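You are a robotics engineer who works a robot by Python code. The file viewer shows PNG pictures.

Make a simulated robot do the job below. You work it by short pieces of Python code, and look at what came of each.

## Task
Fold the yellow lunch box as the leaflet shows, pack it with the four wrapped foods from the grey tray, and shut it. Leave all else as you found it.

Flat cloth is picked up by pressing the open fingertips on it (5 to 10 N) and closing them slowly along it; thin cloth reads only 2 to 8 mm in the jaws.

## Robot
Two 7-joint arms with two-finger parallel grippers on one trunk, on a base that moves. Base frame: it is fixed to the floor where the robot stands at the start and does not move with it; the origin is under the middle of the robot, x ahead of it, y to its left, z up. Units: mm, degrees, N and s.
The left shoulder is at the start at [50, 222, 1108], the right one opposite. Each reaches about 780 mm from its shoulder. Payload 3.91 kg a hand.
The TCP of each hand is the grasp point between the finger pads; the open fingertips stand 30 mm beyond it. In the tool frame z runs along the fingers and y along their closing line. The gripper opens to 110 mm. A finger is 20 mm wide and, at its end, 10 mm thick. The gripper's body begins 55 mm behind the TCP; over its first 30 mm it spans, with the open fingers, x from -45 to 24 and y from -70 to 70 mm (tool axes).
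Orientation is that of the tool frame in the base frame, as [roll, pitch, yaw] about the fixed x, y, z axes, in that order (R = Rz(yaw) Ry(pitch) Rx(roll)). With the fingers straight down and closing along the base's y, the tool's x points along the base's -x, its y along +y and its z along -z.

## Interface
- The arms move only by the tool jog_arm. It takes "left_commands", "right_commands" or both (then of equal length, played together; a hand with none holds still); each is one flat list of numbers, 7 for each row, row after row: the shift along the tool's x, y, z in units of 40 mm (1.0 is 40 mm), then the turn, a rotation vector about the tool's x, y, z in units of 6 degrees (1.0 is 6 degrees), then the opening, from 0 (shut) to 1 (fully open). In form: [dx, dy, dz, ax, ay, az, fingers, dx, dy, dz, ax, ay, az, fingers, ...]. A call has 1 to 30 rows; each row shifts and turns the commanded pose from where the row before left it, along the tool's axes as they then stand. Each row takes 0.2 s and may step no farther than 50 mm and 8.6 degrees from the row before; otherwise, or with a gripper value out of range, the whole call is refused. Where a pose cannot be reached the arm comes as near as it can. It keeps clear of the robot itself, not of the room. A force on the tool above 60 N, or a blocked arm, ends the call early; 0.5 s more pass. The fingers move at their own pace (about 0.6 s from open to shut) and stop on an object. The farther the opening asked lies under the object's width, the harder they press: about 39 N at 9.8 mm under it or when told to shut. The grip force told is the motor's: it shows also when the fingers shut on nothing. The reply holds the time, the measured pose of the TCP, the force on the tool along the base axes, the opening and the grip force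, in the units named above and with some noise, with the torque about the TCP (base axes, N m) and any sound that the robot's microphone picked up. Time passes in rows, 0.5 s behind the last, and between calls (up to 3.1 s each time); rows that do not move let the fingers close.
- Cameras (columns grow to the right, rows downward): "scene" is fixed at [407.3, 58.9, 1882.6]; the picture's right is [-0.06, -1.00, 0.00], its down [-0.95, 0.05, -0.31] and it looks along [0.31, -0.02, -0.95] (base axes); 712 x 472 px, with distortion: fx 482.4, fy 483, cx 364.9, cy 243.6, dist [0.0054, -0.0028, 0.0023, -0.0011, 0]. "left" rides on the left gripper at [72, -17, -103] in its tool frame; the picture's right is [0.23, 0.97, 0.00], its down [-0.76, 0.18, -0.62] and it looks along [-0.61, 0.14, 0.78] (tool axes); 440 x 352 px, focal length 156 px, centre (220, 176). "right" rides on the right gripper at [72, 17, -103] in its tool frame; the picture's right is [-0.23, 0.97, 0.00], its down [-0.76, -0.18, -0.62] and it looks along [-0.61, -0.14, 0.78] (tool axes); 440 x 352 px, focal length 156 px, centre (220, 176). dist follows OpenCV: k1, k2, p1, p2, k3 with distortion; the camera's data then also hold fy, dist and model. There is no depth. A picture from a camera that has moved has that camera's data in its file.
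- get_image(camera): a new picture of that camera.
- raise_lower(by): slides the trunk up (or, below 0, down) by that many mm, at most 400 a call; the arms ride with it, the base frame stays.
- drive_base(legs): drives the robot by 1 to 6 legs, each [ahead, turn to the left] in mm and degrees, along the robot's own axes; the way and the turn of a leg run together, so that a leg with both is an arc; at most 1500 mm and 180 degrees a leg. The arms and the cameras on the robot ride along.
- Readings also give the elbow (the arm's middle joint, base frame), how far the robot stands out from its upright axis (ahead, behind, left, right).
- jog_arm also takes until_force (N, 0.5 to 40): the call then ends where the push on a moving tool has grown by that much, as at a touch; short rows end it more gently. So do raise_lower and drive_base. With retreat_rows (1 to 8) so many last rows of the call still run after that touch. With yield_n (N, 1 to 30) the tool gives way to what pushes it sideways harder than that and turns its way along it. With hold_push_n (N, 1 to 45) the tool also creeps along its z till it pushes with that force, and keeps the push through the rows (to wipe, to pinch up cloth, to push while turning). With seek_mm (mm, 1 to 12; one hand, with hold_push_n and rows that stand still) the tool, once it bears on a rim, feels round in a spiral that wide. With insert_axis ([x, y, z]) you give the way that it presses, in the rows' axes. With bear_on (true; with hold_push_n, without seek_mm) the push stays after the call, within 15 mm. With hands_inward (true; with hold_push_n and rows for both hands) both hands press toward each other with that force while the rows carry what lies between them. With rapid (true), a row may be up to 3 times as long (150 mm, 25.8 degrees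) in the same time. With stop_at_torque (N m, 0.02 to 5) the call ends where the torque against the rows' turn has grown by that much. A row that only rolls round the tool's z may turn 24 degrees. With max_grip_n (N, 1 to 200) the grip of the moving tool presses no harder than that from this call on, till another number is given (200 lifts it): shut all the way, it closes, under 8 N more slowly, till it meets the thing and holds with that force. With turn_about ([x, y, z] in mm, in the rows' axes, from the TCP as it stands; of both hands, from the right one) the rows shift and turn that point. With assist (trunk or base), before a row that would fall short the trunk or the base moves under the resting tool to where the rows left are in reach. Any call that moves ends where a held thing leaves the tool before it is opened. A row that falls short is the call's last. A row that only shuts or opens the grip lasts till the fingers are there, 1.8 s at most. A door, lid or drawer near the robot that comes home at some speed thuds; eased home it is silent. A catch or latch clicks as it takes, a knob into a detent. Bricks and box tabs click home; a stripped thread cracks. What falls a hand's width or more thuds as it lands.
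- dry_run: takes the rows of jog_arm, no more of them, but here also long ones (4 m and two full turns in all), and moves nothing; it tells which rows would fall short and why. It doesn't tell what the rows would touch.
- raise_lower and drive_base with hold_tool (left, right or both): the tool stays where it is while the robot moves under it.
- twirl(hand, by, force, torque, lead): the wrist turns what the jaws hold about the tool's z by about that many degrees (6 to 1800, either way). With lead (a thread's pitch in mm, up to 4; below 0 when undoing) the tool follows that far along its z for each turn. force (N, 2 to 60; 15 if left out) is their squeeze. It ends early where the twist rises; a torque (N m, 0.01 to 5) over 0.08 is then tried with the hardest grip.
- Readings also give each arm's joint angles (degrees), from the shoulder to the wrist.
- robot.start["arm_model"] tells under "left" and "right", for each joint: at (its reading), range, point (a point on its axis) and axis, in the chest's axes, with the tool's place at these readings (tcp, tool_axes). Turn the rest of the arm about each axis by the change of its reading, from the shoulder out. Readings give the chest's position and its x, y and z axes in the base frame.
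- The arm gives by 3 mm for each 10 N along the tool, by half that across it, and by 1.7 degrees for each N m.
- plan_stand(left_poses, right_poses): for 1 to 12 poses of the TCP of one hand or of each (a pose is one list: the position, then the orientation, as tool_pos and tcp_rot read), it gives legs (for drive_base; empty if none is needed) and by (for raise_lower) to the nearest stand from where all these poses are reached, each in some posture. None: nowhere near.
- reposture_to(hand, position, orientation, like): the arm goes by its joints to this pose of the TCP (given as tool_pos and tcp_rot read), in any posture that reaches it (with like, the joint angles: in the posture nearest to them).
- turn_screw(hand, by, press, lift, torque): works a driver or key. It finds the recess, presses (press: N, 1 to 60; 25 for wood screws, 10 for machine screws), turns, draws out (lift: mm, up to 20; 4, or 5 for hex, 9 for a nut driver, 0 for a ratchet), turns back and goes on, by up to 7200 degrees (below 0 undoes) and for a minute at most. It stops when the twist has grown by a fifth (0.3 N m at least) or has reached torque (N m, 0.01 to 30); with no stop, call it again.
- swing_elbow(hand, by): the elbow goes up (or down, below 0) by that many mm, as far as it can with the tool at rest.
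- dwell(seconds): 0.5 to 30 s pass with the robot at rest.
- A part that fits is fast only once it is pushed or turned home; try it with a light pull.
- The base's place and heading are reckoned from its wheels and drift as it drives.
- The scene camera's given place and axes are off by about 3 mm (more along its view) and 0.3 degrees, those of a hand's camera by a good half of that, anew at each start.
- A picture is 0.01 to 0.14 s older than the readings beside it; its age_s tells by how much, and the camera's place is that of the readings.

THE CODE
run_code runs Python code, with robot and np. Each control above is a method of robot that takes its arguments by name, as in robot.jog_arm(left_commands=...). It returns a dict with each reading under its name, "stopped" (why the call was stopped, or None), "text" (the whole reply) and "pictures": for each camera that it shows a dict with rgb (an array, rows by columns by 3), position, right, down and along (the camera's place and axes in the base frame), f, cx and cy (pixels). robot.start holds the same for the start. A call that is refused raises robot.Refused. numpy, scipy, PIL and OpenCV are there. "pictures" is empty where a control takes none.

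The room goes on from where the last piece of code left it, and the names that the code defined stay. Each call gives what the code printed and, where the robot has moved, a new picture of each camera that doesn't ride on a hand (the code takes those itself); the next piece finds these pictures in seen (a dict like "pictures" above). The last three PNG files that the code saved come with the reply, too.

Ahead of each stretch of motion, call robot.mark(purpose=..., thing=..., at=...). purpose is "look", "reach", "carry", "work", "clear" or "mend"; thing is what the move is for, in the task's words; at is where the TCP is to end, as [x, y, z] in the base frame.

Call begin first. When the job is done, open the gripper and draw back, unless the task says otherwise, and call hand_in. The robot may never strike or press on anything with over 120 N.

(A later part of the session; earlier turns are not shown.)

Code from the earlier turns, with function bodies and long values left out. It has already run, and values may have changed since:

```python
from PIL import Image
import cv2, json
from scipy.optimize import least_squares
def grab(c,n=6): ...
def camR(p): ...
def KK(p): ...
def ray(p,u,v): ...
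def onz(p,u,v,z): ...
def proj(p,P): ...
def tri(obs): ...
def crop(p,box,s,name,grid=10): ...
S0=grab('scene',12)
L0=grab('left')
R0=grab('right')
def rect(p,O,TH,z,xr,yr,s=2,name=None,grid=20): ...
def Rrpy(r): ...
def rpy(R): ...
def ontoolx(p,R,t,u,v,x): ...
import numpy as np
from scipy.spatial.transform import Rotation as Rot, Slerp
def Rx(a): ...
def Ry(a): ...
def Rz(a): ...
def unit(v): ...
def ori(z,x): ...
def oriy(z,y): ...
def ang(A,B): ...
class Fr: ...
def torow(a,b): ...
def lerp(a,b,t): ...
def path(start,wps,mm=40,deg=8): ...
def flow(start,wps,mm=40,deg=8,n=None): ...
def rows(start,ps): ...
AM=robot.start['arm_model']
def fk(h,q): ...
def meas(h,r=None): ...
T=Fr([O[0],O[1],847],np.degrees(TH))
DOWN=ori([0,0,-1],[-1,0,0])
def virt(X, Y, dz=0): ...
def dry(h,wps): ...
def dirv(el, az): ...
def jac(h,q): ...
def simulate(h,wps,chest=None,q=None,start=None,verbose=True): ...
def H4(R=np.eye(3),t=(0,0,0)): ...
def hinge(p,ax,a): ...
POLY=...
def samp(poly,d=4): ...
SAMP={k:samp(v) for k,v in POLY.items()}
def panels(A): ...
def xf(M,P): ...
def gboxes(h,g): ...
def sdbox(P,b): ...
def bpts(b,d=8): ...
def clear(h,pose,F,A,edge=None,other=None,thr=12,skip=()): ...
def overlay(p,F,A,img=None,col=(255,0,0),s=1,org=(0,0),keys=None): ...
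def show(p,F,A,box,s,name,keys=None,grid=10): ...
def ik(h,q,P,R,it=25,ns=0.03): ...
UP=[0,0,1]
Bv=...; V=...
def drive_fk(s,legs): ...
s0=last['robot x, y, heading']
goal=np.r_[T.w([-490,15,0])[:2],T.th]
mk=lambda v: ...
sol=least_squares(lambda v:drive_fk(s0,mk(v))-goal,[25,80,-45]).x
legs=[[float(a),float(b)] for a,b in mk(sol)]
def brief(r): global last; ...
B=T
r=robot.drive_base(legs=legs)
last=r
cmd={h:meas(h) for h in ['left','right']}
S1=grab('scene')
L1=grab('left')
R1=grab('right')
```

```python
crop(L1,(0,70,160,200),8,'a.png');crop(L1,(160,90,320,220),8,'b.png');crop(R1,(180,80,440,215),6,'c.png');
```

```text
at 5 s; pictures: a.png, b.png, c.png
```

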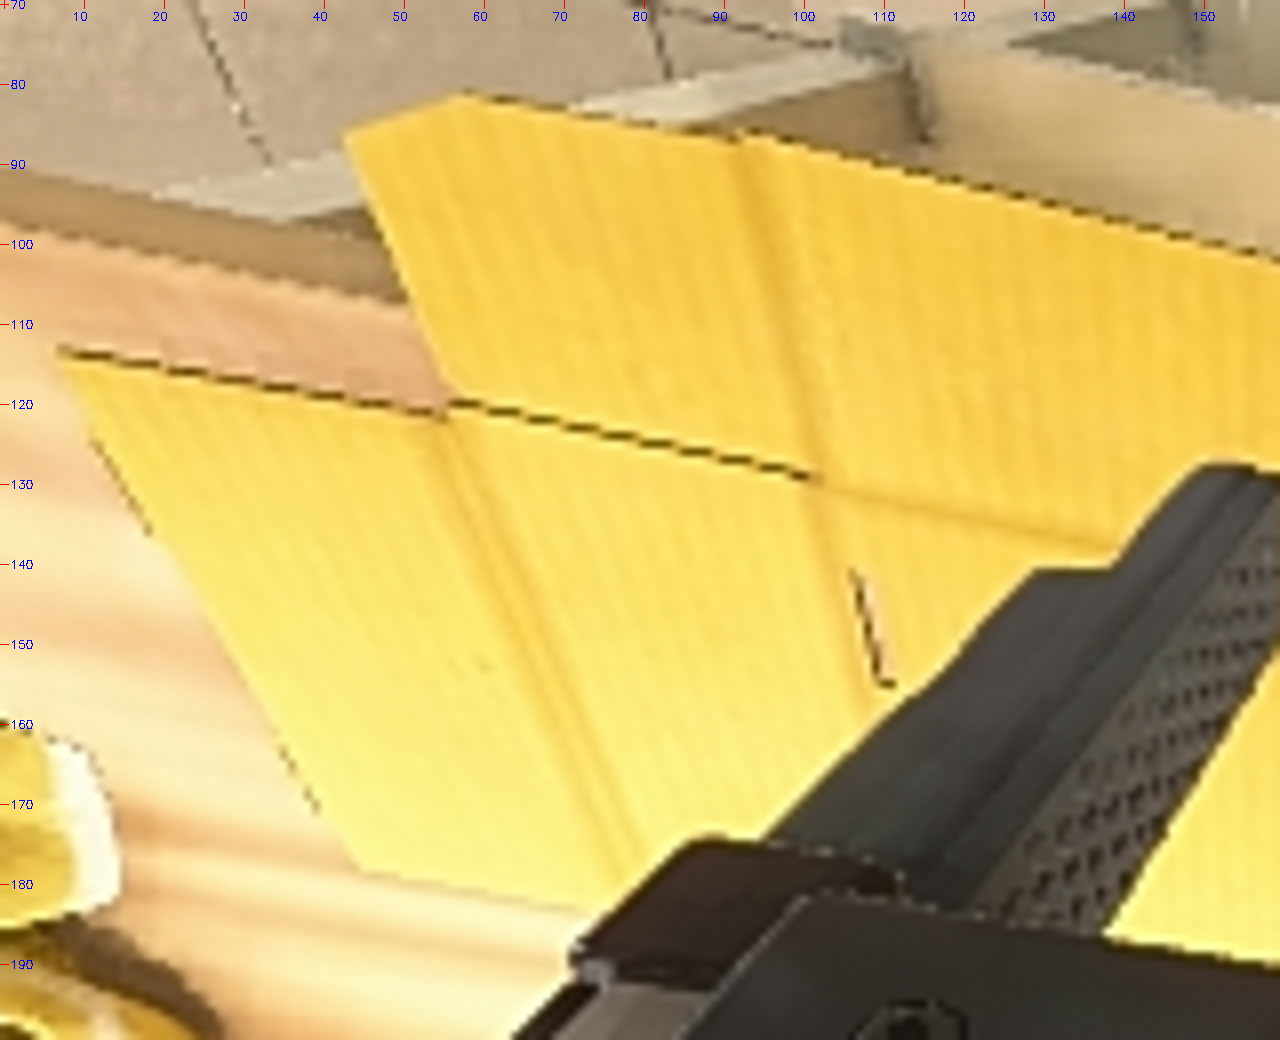

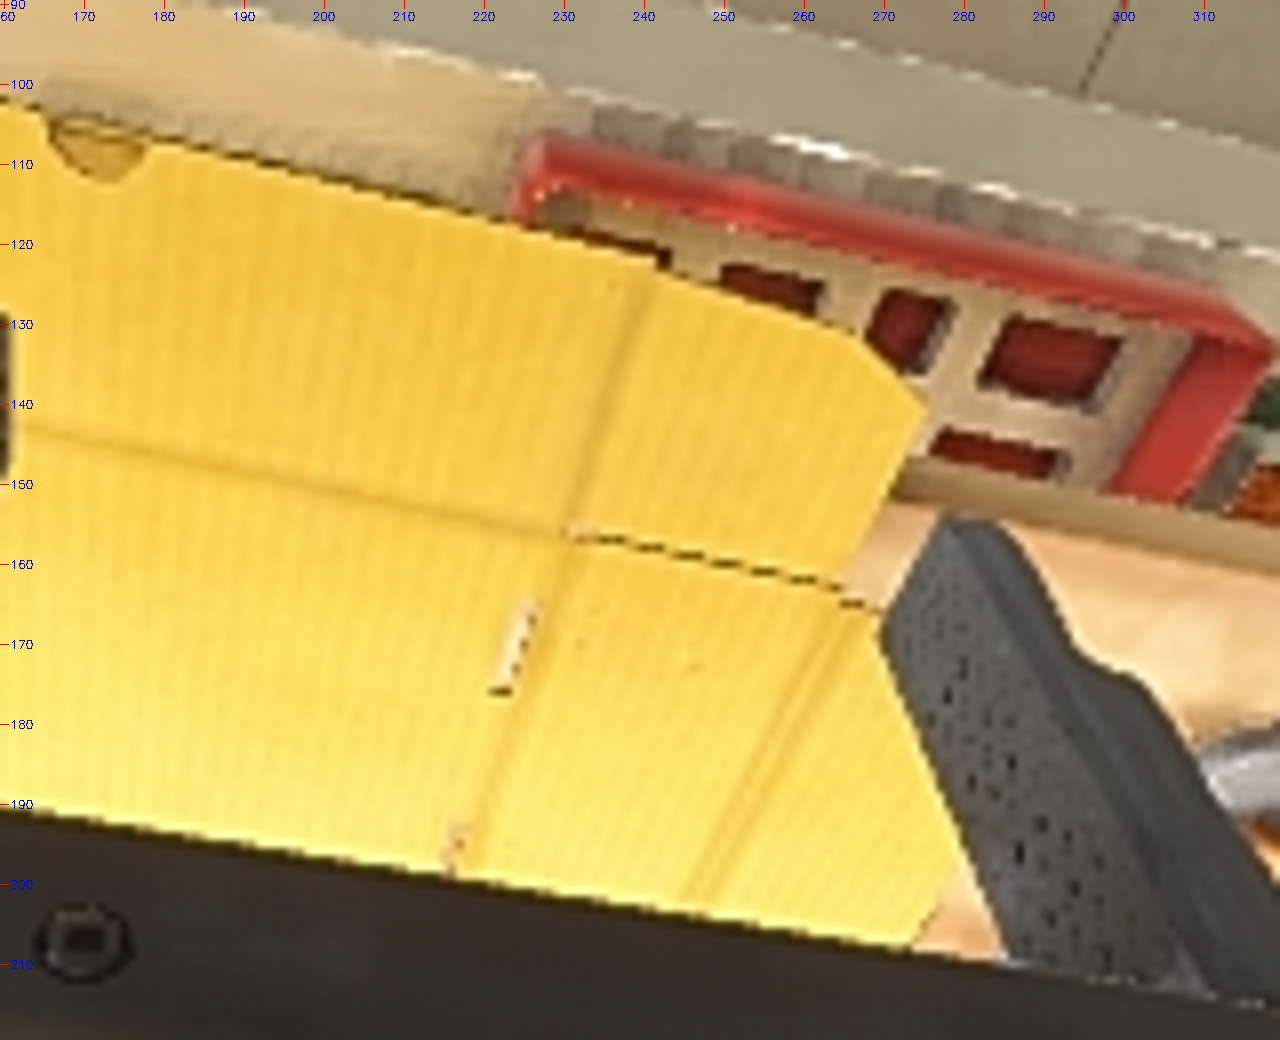

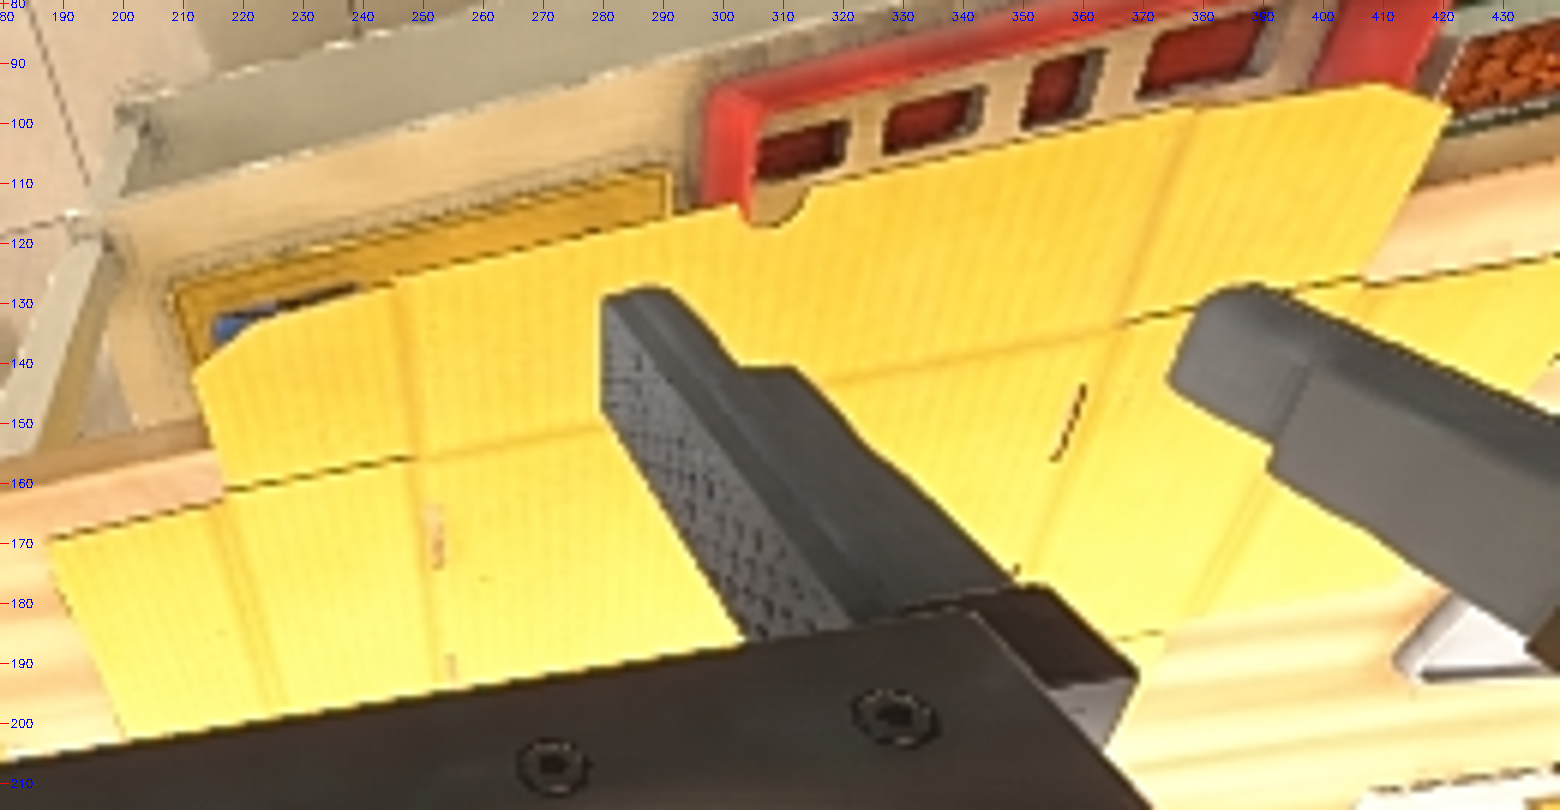

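```python
P0=dict(fr=(-80,-120.5),fl=(-80,120.5),br=(80,-120.5),bl=(80,120.5),sfr=(-42,-116),sfl=(-42,116),sbr=(42,-116),
 ifr=(-72.5,-273),ibr=(72.5,-273),eor=(-81,-194),eol=(-81,194),ecr=(-133,-194),ecl=(-133,194),ftr=(-152,-119.5),ftl=(-152,119.5),notch=(-141,0))
obs={'S':(S0,dict(fr=(493.6,365.6),fl=(383,331.3),br=(509.5,293),bl=(403.5,262),sfr=(495.6,347.3),sbr=(504,309.7),ifr=(567,385),ibr=(578.3,317.8),eor=(527.8,377.2),ecr=(523.5,402.5),ftr=(485.7,400),notch=(429.3,376.7))),
'L0':(L0,dict(fr=(64.5,146.3),sfr=(65.8,160.3),sbr=(64.5,185.8),br=(62.5,194.8),eor=(14.5,124.5),ecr=(11.5,99),ftr=(66,114.8))),
'R0':(R0,dict(fr=(219.5,179.2),sfr=(219.8,190),eor=(191,176.2),ecr=(191.3,158.5),ftr=(224.5,155.6))),
'L1':(L1,dict(fr=(101.8,129.5),sfr=(108.8,147.8),eor=(55.7,119.3),ecr=(42.3,86.3),ftr=(92.5,86.5),ifr=(6.8,113.3),ibr=(44.5,178.2),fl=(230.3,156.7),sfl=(224.2,170.3),eol=(264.6,163),ecl=(275.3,140.5),ftl=(241.3,122),notch=(172.3,112.2))),
'R1':(R1,dict(fr=(249,155.8),sfr=(252.3,168.8),eor=(216.5,161.3),ecr=(211.7,141.8),ftr=(245.5,127.2),ifr=(187.5,169.8),fl=(366,133.8),sfl=(357.3,149.8),eol=(406.5,125.7),ecl=(421.2,98.5),ftl=(379,97.3),notch=(307.3,117.5)))}
def adj(p,d,odo=None):
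    q=dict(p);R=camR(p);dR=Rot.from_rotvec(np.radians(d[3:])).as_matrix();pos=p['position']+R.T@d[:3];R=dR@R
    if odo is not None:
        Q=Rz(odo[2]);c=np.array([125,55,0.]);pos=Q@(pos-c)+c+[odo[0],odo[1],0];R=R@Q.T
    q['position']=pos;q['right'],q['down'],q['along']=R;return q
names=list(P0)
def res(v):
    F=Fr(v[:3],v[3]);sc=v[4];dS,dL,dR_,odo=v[5:11],v[11:17],v[17:23],v[23:26];dp=v[26:].reshape(-1,3);e=[]
    for k,(p,o) in obs.items():
        q=adj(p,{'S':dS,'L':dL,'R':dR_}[k[0]],odo if k in('S','L0','R0') else None)
        for n,uv in o.items():
            P=np.r_[np.array(P0[n])*sc,0]+dp[names.index(n)];e+=list((proj(q,F.w(P))[0]-uv)/.5)
    e+=list(dS/[3,3,5,.3,.3,.3])+list(dL/[2,2,3,.25,.25,.25])+list(dR_/[2,2,3,.25,.25,.25])+list(odo/[5,5,1])
    e+=list((dp/np.array([[1,1,.5 if n in('fr','fl','br','bl','sfr','sfl','sbr') else 2] for n in names])).ravel())
    return np.array(e)
v0=np.r_[T.o,T.th,1,np.zeros(21+3*len(names))]
s=least_squares(res,v0);v=s.x;np.set_printoptions(suppress=True,precision=2,linewidth=160)
print(v[:5],'\nS',v[5:11],'\nL',v[11:17],'\nR',v[17:23],'\nodo',v[23:26],np.sqrt(np.mean(s.fun**2)))
print(np.sqrt(np.diag(np.linalg.inv(s.jac.T@s.jac)))[:5])
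print(dict(zip(names,v[26:].reshape(-1,3).round(1).tolist())))
CAL={'scene':v[5:11].copy(),'left':v[11:17].copy(),'right':v[17:23].copy()};ODO=v[23:26].copy()
def cam(c,n=4): return adj(grab(c,n),CAL[c],ODO if c=='scene' else None)
T0=T;T=Fr(v[:3],v[3]);B=T
S1c=adj(S1,CAL['scene'],ODO);L1c=adj(L1,CAL['left']);R1c=adj(R1,CAL['right']);S0c=adj(S0,CAL['scene'],ODO)
for p,uv in [(L1c,(1,97.5)),(L1c,(50,107.5)),(L1c,(271,152.2)),(L1c,(319,161)),(R1c,(181,161.3)),(R1c,(214,154.7)),(R1c,(415,111)),(R1c,(439,106)),(S0c,(528,387.5)),(S0c,(589,406))]:
    print('edge',T.l(onz(p,*uv,T.o[2]-2)))
```

```text
[ 587.6  -131.97  839.5   -20.89    1.01] 
S [ 0.77 -1.95  2.4  -0.35  0.    0.09] 
L [-0.1  -0.38  0.02 -0.05 -0.04 -0.08] 
R [ 0.5  -0.3  -1.55  0.1   0.09  0.13] 
odo [-0.57  2.63 -0.49] 0.4852179247101367
[2.55 1.81 3.29 0.2  0.01]
{'fr': [-0.1, -0.0, -0.0], 'fl': [-0.2, 0.0, 0.2], 'br': [0.6, 0.3, 0.0], 'bl': [-0.0, -0.2, -0.0], 'sfr': [-0.5, -0.4, -0.0], 'sfl': [-0.6, 0.2, -0.1], 'sbr': [-0.1, -0.4, 0.1], 'ifr': [-0.1, 0.2, -1.3], 'ibr': [-0.0, 0.0, -0.5], 'eor': [-0.6, -0.5, 0.5], 'eol': [-0.2, 0.2, 0.0], 'ecr': [0.1, 0.0, 0.1], 'ecl': [0.1, -0.2, 0.3], 'ftr': [1.0, -0.0, 0.4], 'ftl': [0.3, 0.1, 0.4], 'notch': [0.3, 0.7, -1.4]}
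edge [ -99.92 -269.27   -2.  ]
edge [-100.96 -198.9    -2.  ]
edge [-107.7   198.54   -2.  ]
edge [-111.55  306.04   -2.  ]
edge [ -99.4  -279.79   -2.  ]
edge [ -99.88 -198.8    -2.  ]
edge [-109.67  198.72   -2.  ]
edge [-110.17  237.48   -2.  ]
edge [-101.83 -199.17   -2.  ]
edge [-100.13 -325.46   -2.  ]
at 5 s; pictures: none, as the robot has not moved
```

```python
ims=[]
for z in (0,20,40,60):
    a=rect(S0c,T.o,np.radians(T.th),T.o[2]+z,(0,300),(-500,-250),1.5,None,50)
    b=rect(L1c,T.o,np.radians(T.th),T.o[2]+z,(0,300),(-500,-250),1.5,None,50)
    ims.append(np.vstack([a,b]))
Image.fromarray(np.hstack(ims)).save('a.png')
crop(S1,(330,300,660,472),4,'b.png');
```

```text
at 5 s; pictures: a.png, b.png
```

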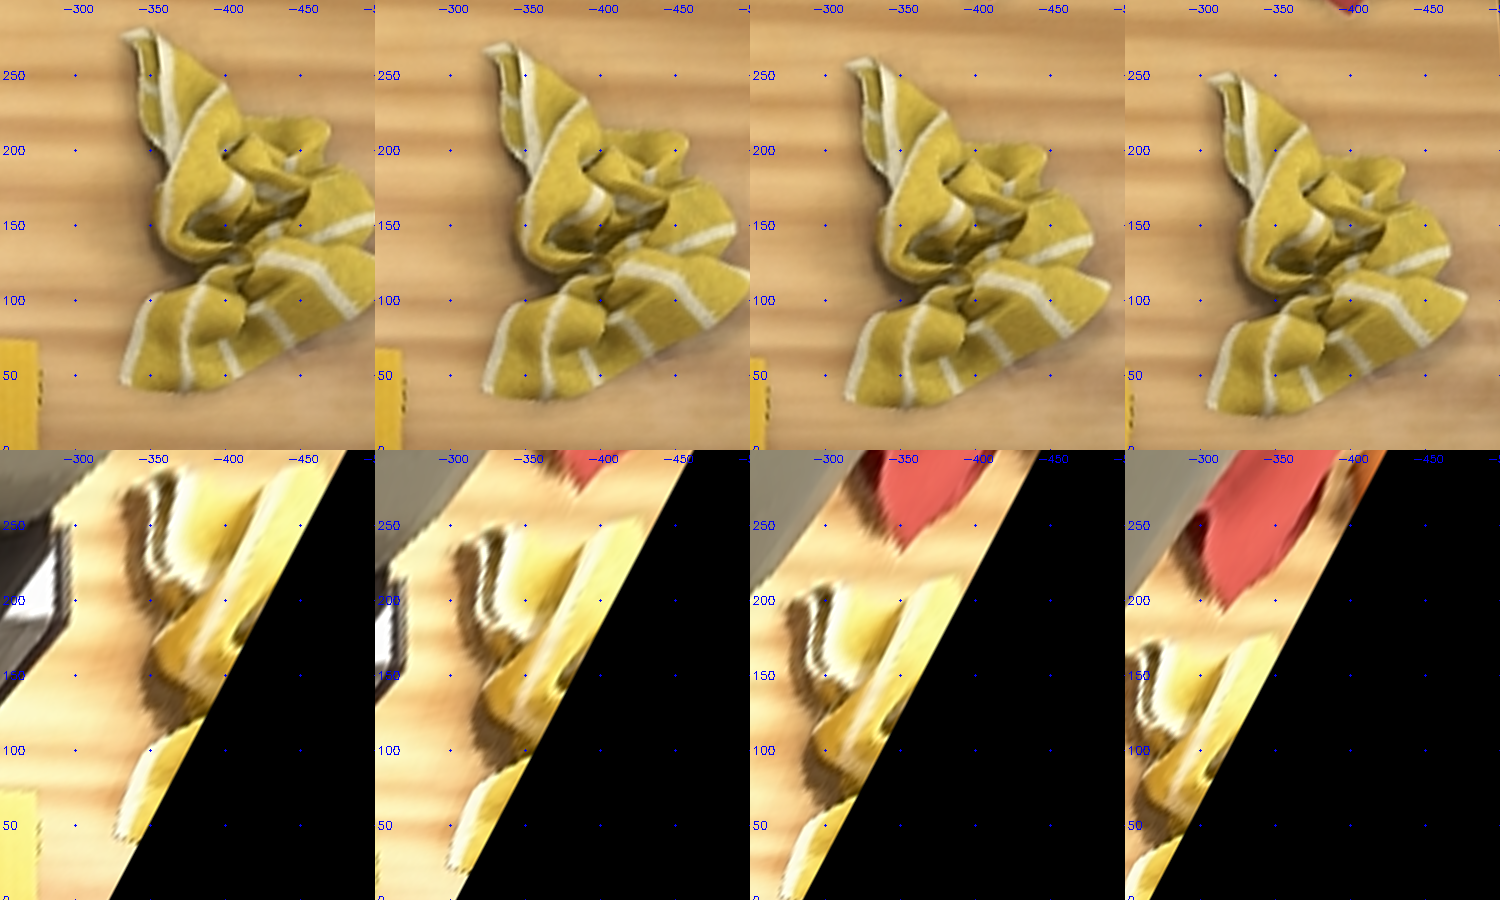

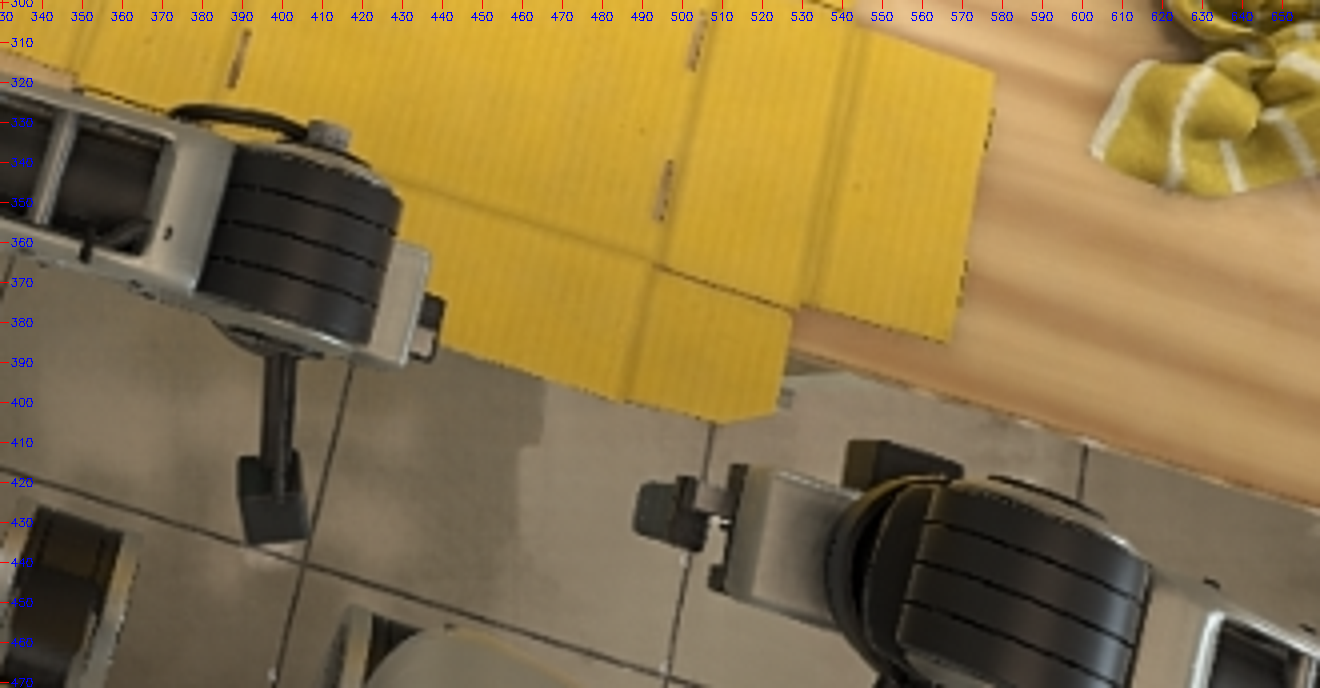

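```python
OTHER={'left':'right','right':'left'}
def go(left=None,right=None,quiet=False,**kw):
    P={h:list(p) for h,p in (('left',left),('right',right)) if p}
    n=max(len(p) for p in P.values())
    for h in P: P[h]+= [P[h][-1]]*(n-len(P[h]))
    k=int(np.ceil(n/30));cuts=[round(n*i/k) for i in range(k+1)]
    for a,b in zip(cuts,cuts[1:]):
        r=robot.jog_arm(**{h+'_commands':rows(cmd[h],P[h][a:b]) for h in P},**kw)
        for h in P:
            cmd[h]=P[h][b-1]
            if r['stopped'] or 'hold_push_n' in kw or 'yield_n' in kw or 'short' in r['text']:
                m=meas(h,r);cmd[h]=(m[0],m[1],cmd[h][2])
        globals()['last']=r
        if r['stopped']: break
    if not quiet: brief(r)
    return r
def both(lw,rw,mm=40,deg=8):
    n=max(len(flow(cmd['left'],lw,mm,deg)),len(flow(cmd['right'],rw,mm,deg)))
    return flow(cmd['left'],lw,mm,deg,n),flow(cmd['right'],rw,mm,deg,n)
def mark(p,thing,pose): robot.mark(purpose=p,thing=thing,at=[float(x) for x in pose[0]])
def dryp(left=None,right=None):
    d={h+'_commands':rows(cmd[h],p) for h,p in (('left',left),('right',right)) if p}
    return robot.dry_run(**d)['text']
r=robot.dwell(seconds=0.5) if False else None
cmd={h:meas(h) for h in ['left','right']}
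E=T.moved([0,0,0],1.2)
lw=[T.pose([-100,40,90],DOWN,90),T.pose([-50,0,14],DOWN,80)]
rw=[T.pose([-120,-200,150],ori(dirv(72,85),[-.6,1,0]),50),T.pose([-10,-230,110],ori(dirv(40,88),UP),0)]
Lp,Rp=both(lw,rw);print(len(Lp),dryp(Lp,Rp))
for a,b in zip(Lp,Rp): print(clear('right',b,T,{},-105,a),end=' ')
simulate('left',lw);simulate('right',rw)
```

```text
14 every row is in reach
[] [] [] [] [] [] [] [] [] [] [] [] [] [] left 0 [ 99  20 -92 101  98 -89  80] err 0 0 worst 0 elb [333. 306.  43.] wr [400.  25.  42.]
left 1 [ 91  10 -97  83  92 -83  72] err 0 0 worst 0 elb [347. 252.   1.] wr [449. -15. -34.]
right 0 [100  67 -83 117 -69  87 -69] err 0 0 worst 0 elb [ 181. -489.   25.] wr [ 371. -282.   91.]
right 1 [ 82  64 -82  81 -45  75 -77] err 0 0 worst 0 elb [ 198. -480.  -17.] wr [ 479. -414.  -16.]
at 5 s; pictures: scene
```

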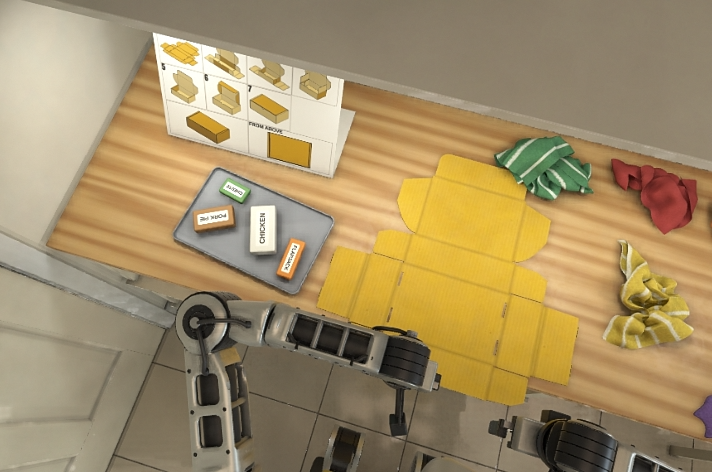

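```python
mark('reach','yellow lunch box',T.pose([-50,0,0],DOWN,80))
go(Lp,Rp)
L2=cam('left');R2=cam('right')
r=go(path(cmd['left'],[T.pose([-50,0,-8],DOWN,80)],mm=2),until_force=4)
Image.fromarray(np.hstack([show(L2,T,{},(0,0,440,352),2,None,grid=50),show(R2,T,{},(0,0,440,352),2,None,grid=50)])).save('hands.png')
```

```text
t 8.3 stopped None
  left tip [-51.5   1.1  13.3] err [-1.6  1.1 -0.7] 0.2 F [-0.3 -0.4 -0.4] T [-0.01  0.02  0.02] open 79.9 0.1 q [ 87  10 -93  83  88 -86  73]
  right tip [ -11.  -228.9  109.7] err [-1.   1.2 -0.3] 0.1 F [-0.2  0.5  0.2] T [ 0.02 -0.02 -0.05] open 0.0 29.9 q [ 75  63 -72  82 -50  77 -74]
  >> left joints allow a turn about the tool's z of: [240.0, -100.0]
  >> right joints allow a turn about the tool's z of: [260.0, -100.0]
t 10.3 stopped stopped in row 8 (left hand): the force on the tool changed by as much as was asked; the commanded pose now lies on the row's line, as far along as the tool got
  left tip [-52.6  -1.1   3.8] err [0. 0. 0.] 0.0 F [-0.1  1.1  0.5] T [-0.03  0.02 -0.02] open 79.9 0.0 q [ 86  10 -94  83  86 -85  73]
  right tip [ -11.2 -229.1  109.2] err [-1.2  1.  -0.8] 0.2 F [ 0.1 -0.2  0.7] T [-0.03  0.02  0.04] open 0.0 30.4 q [ 75  63 -72  82 -50  77 -74]
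  >> left joints allow a turn about the tool's z of: [240.0, -100.0]
  >> stopped in row 8 (left hand): the force on the tool changed by as much as was asked; the commanded pose now lies on the row's line, as far along as the tool got
at 10 s; pictures: scene, hands.png
```

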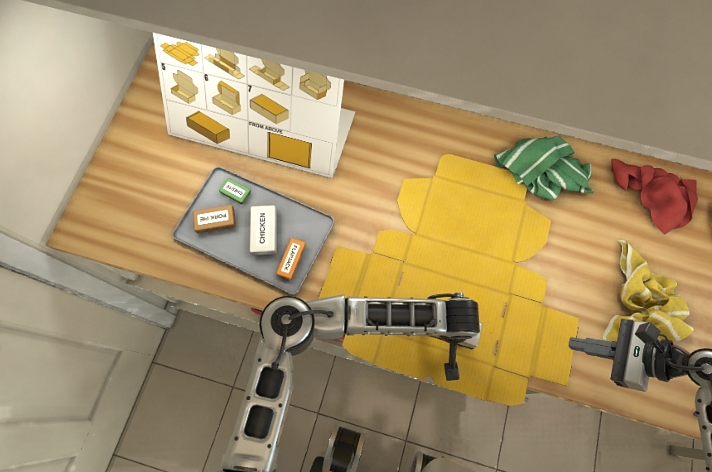

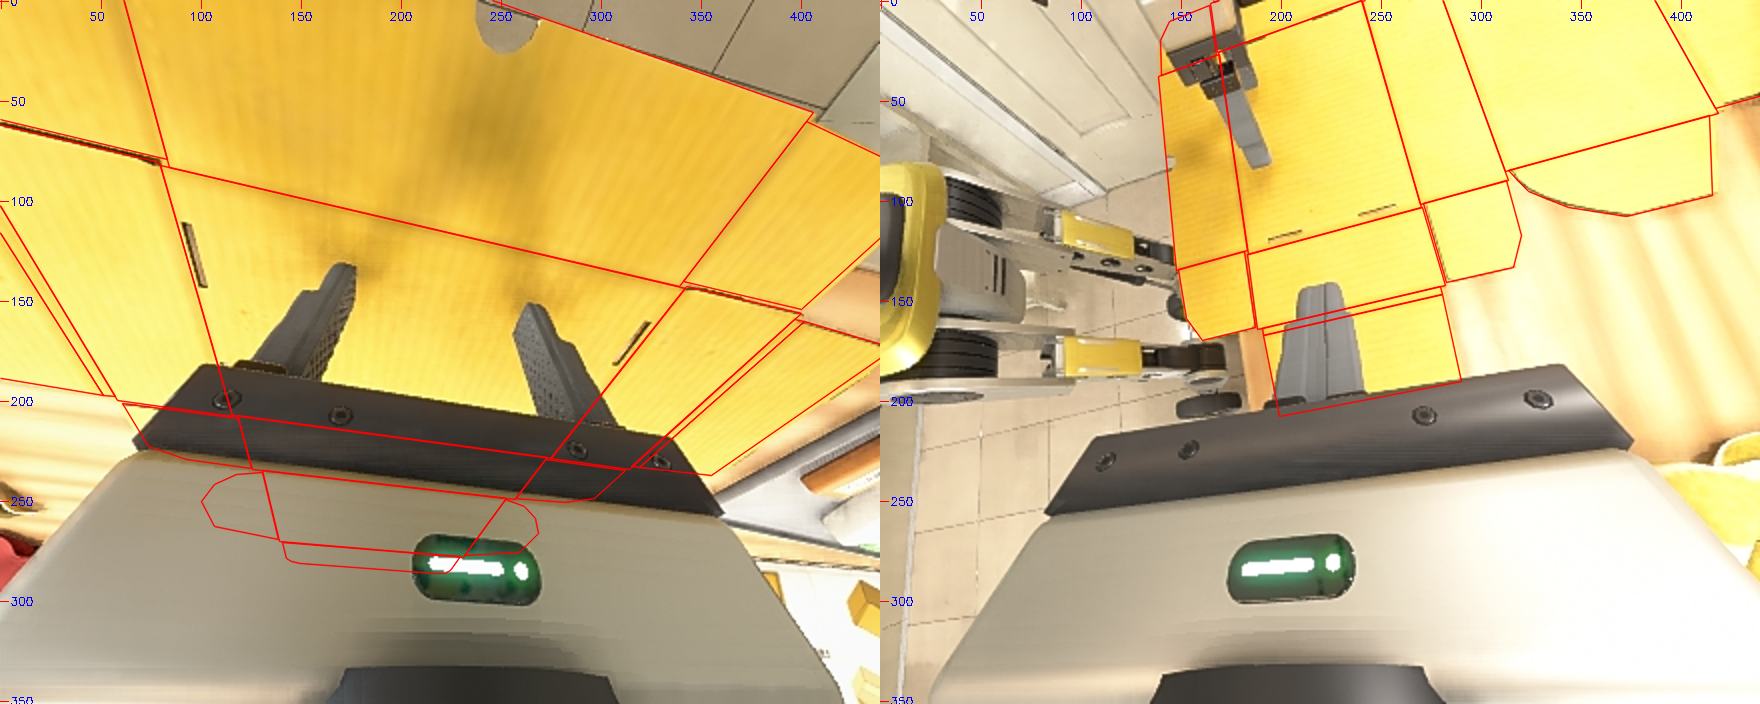

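```python
T=Fr(T.o+[0,0,3.3],T.th);E=T.moved([0,0,0],1.2);B=T
a=cmd['left'];tgt=(a[0]+E.R@[-42,0,0],Rz(1.2)@a[1],a[2])
mark('work','yellow lunch box',tgt)
r=go([a,a]+path(a,[tgt],mm=11),hold_push_n=7)
Bg=Fr(T.o+E.R@[-42,-1,0],E.th)
S=cam('scene');show(S,Bg,{},(300,120,620,440),4,'s.png');
```

```text
t 11.9 stopped None
  left tip [-91.4  -0.7   0.8] err [0. 0. 0.] 0.0 F [3.9 0.2 9.2] T [ 0.06 -0.1  -0.02] open 79.8 0.1 q [ 86  12 -94  94  85 -86  82]
  right tip [ -11.2 -229.1  106.1] err [-1.3  0.9 -0.6] 0.3 F [0.9 0.8 0.1] T [-0.02  0.02  0.  ] open 0.0 30.5 q [ 75  63 -72  82 -50  77 -74]
  >> left joints allow a turn about the tool's z of: [250.0, -90.0]
at 12 s; pictures: scene, s.png
```

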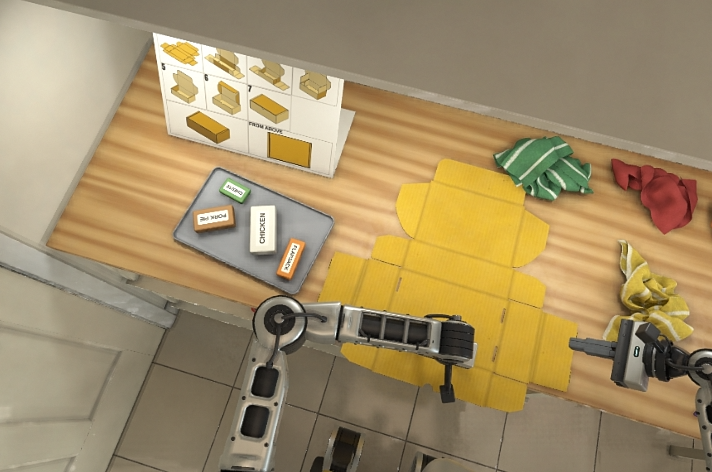

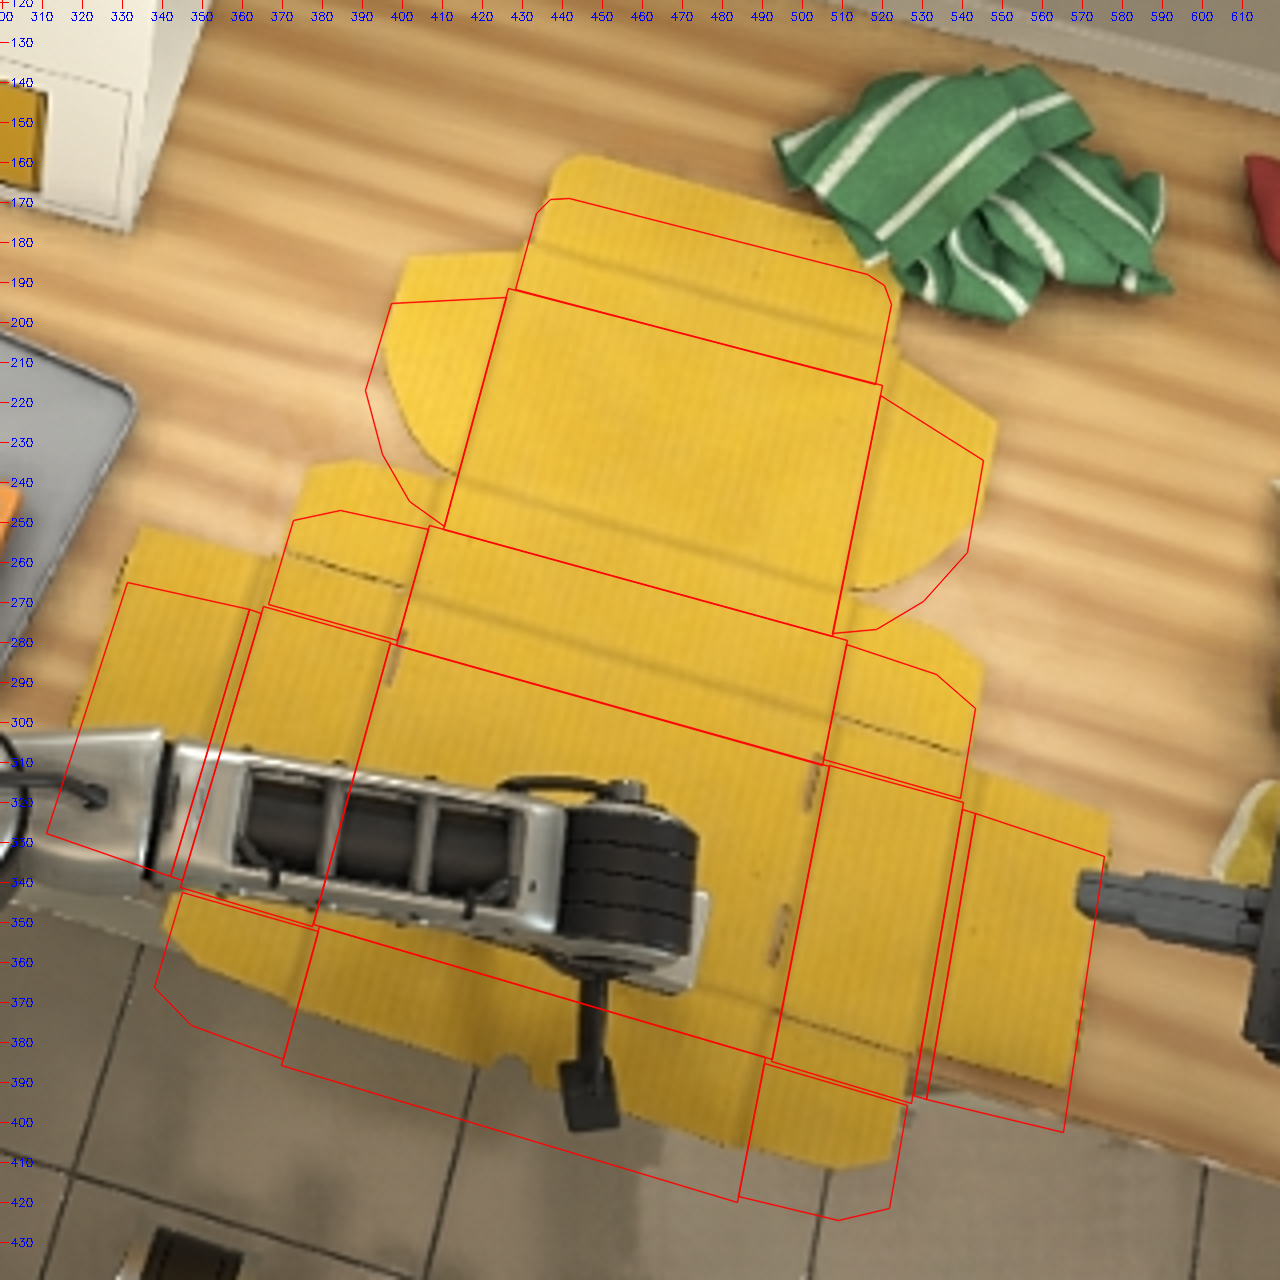

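```python
print(r['text'])
Bg=Fr(T.o+E.R@[-13,0,0],T.th)
L=cam('left');R=cam('right')
Image.fromarray(np.hstack([show(L,Bg,{},(0,0,440,260),2,None,grid=50),show(R,Bg,{},(0,0,440,260),2,None,grid=50)])).save('hands.png')
crop(R,(130,0,260,130),7,'a.png');
```

```text
time: 11.9
left_tool_pos: [501.7, -99.9, 873.6]
left_tcp_rot: [-180.0, 0.6, 160.1]
left_force: [3.7, -1.2, 9.2]
left_torque: [0.02, -0.11, -0.02]
left_opening: 79.8
left_gripper_force: 0.1
left_joint angles: [85.6, 12.4, -93.7, 93.6, 84.9, -85.5, 82.2]
left_elbow: [542.6, 185.1, 1084.0]
right_tool_pos: [486.4, -363.1, 968.2]
right_tcp_rot: [179.7, -49.9, 67.2]
right_force: [1.1, 0.4, 0.1]
right_torque: [-0.01, 0.02, 0.0]
right_opening: 0.0
right_gripper_force: 30.5
right_joint angles: [74.7, 62.7, -71.9, 81.6, -50.1, 77.1, -74.3]
right_elbow: [146.3, -463.4, 1077.7]
left joints allow a turn about the tool's z of: [250.0, -90.0]
trunk travel left (down, up): [-352.0, 130.0]
robot x, y, heading: [124.3, 53.9, -20.3]
stands out: [541.0, 293.0, 320.0, 540.0]
chest position: [125.5, 56.2, 1109.7]
chest axes: [[0.9365, -0.3507, 0.0003], [0.3507, 0.9365, 0.0], [-0.0003, 0.0001, 1.0]]
at 12 s; pictures: hands.png, a.png
```

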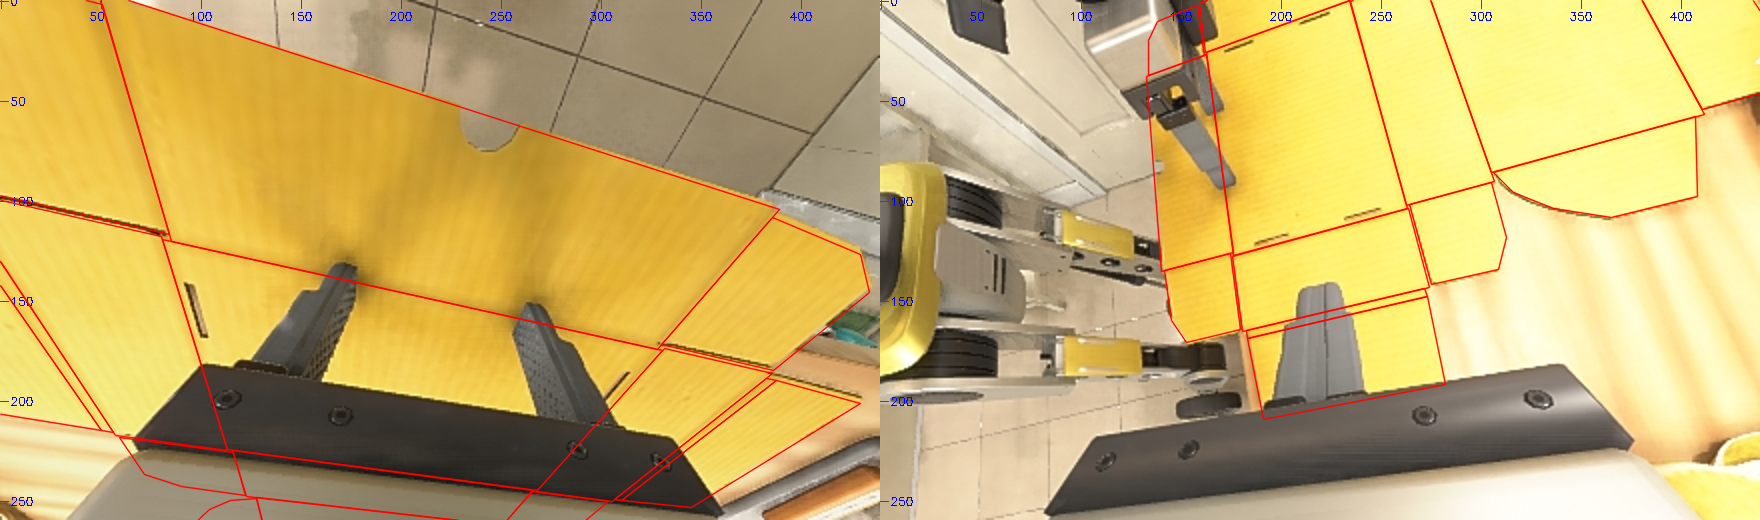

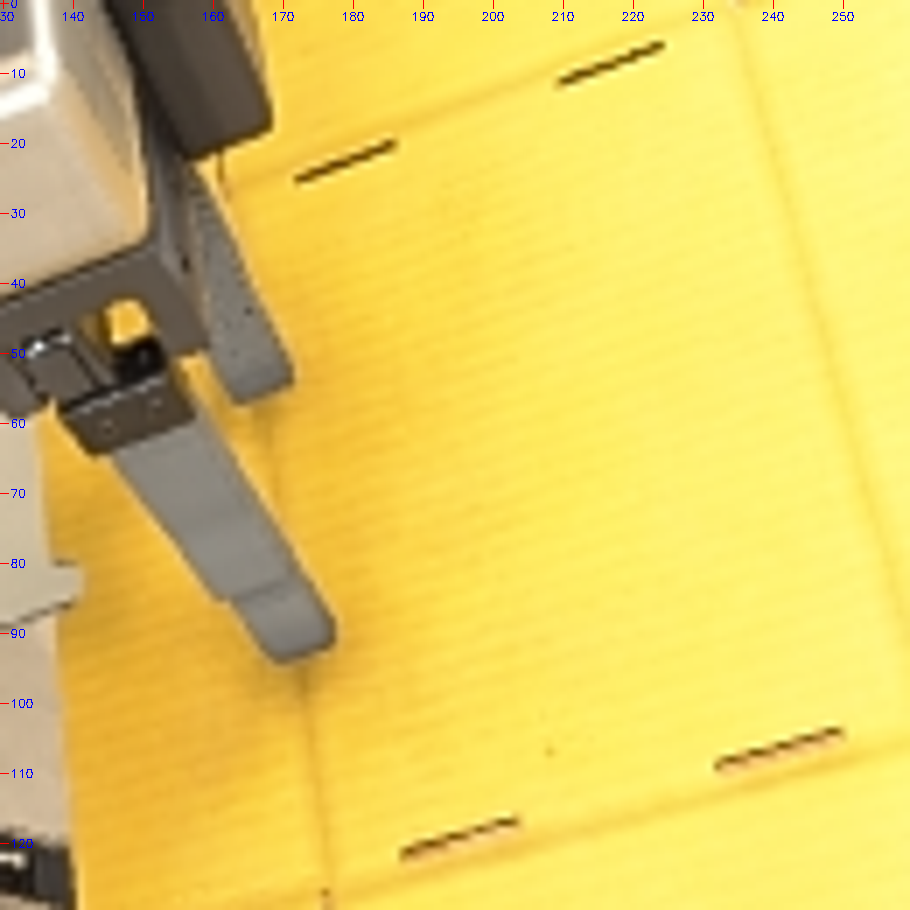

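```python
ps=np.array([robot.get_image(camera='left')['pictures']['left']['position'] for i in range(4)]);print(ps)
B=Bg
Rh=E.R@DOWN
mark('mend','yellow lunch box',E.pose([-56,0,0],DOWN,80))
go(path(cmd['left'],[E.pose([-88,0,8],DOWN,80),E.pose([-58,0,7],DOWN,80)]),quiet=True)
m=meas('left');print('resync',E.l(m[0]),E.l(cmd['left'][0]));cmd['left']=(m[0],m[1],80/110)
r=go(path(cmd['left'],[E.pose([-56,0,1],DOWN,80)],mm=3)+[E.pose([-56,0,1],DOWN,80)]*5,hold_push_n=9,bear_on=True)
```

```text
[[426.6 -91.7 975.7]
 [426.6 -91.7 975.7]
 [426.6 -91.7 975.7]
 [426.6 -91.7 975.7]]
resync [-57.82   0.41  31.8 ] [-58.   0.  37.]
t 14.1 stopped None
  left tip [-44.7  -0.3   1.5] err [0. 0. 0.] 0.0 F [-3.9  1.6  8.1] T [0.16 0.05 0.06] open 79.8 0.0 q [ 85  10 -93  84  86 -86  75]
  right tip [   1.6 -226.   106.5] err [-1.5  3.8 -0.2] 0.1 F [-0.   0.9  0. ] T [-0.03 -0.01 -0.02] open 0.0 29.9 q [ 75  63 -72  82 -50  77 -74]
  >> left joints allow a turn about the tool's z of: [240.0, -110.0]
at 14 s; pictures: scene
```

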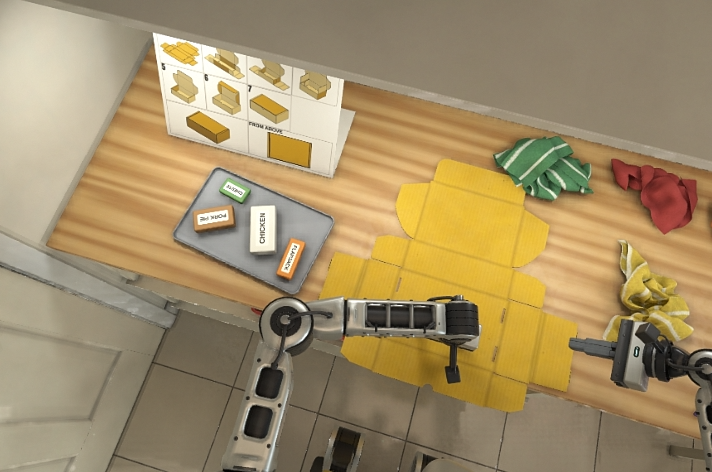

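```python
a=cmd['left'];tgt=(a[0]+E.R@[-28,0,0],a[1],a[2])
mark('work','yellow lunch box',tgt)
r=go(path(a,[tgt],mm=7))
Bg=Fr(B.o+E.R@[-24,0,0],B.th)
L=cam('left');R=cam('right')
Image.fromarray(np.hstack([show(L,Bg,{},(0,0,440,260),2,None,grid=50),show(R,Bg,{},(0,0,440,260),2,None,grid=50)])).save('hands.png')
```

```text
t 15.2 stopped None
  left tip [-68.8   0.6   0.6] err [ 3.7  1.5 -0.9] 0.4 F [3.  1.6 7.4] T [ 0.08 -0.02 -0.07] open 79.8 0.1 q [ 85  12 -93  91  85 -86  81]
  right tip [   2.  -225.9  106.4] err [-1.1  3.8 -0.3] 0.1 F [ 0.1 -0.6  0.8] T [-0.01  0.02  0.01] open 0.0 30.0 q [ 75  63 -72  82 -50  77 -74]
  >> left joints allow a turn about the tool's z of: [250.0, -90.0]
at 15 s; pictures: scene, hands.png
```

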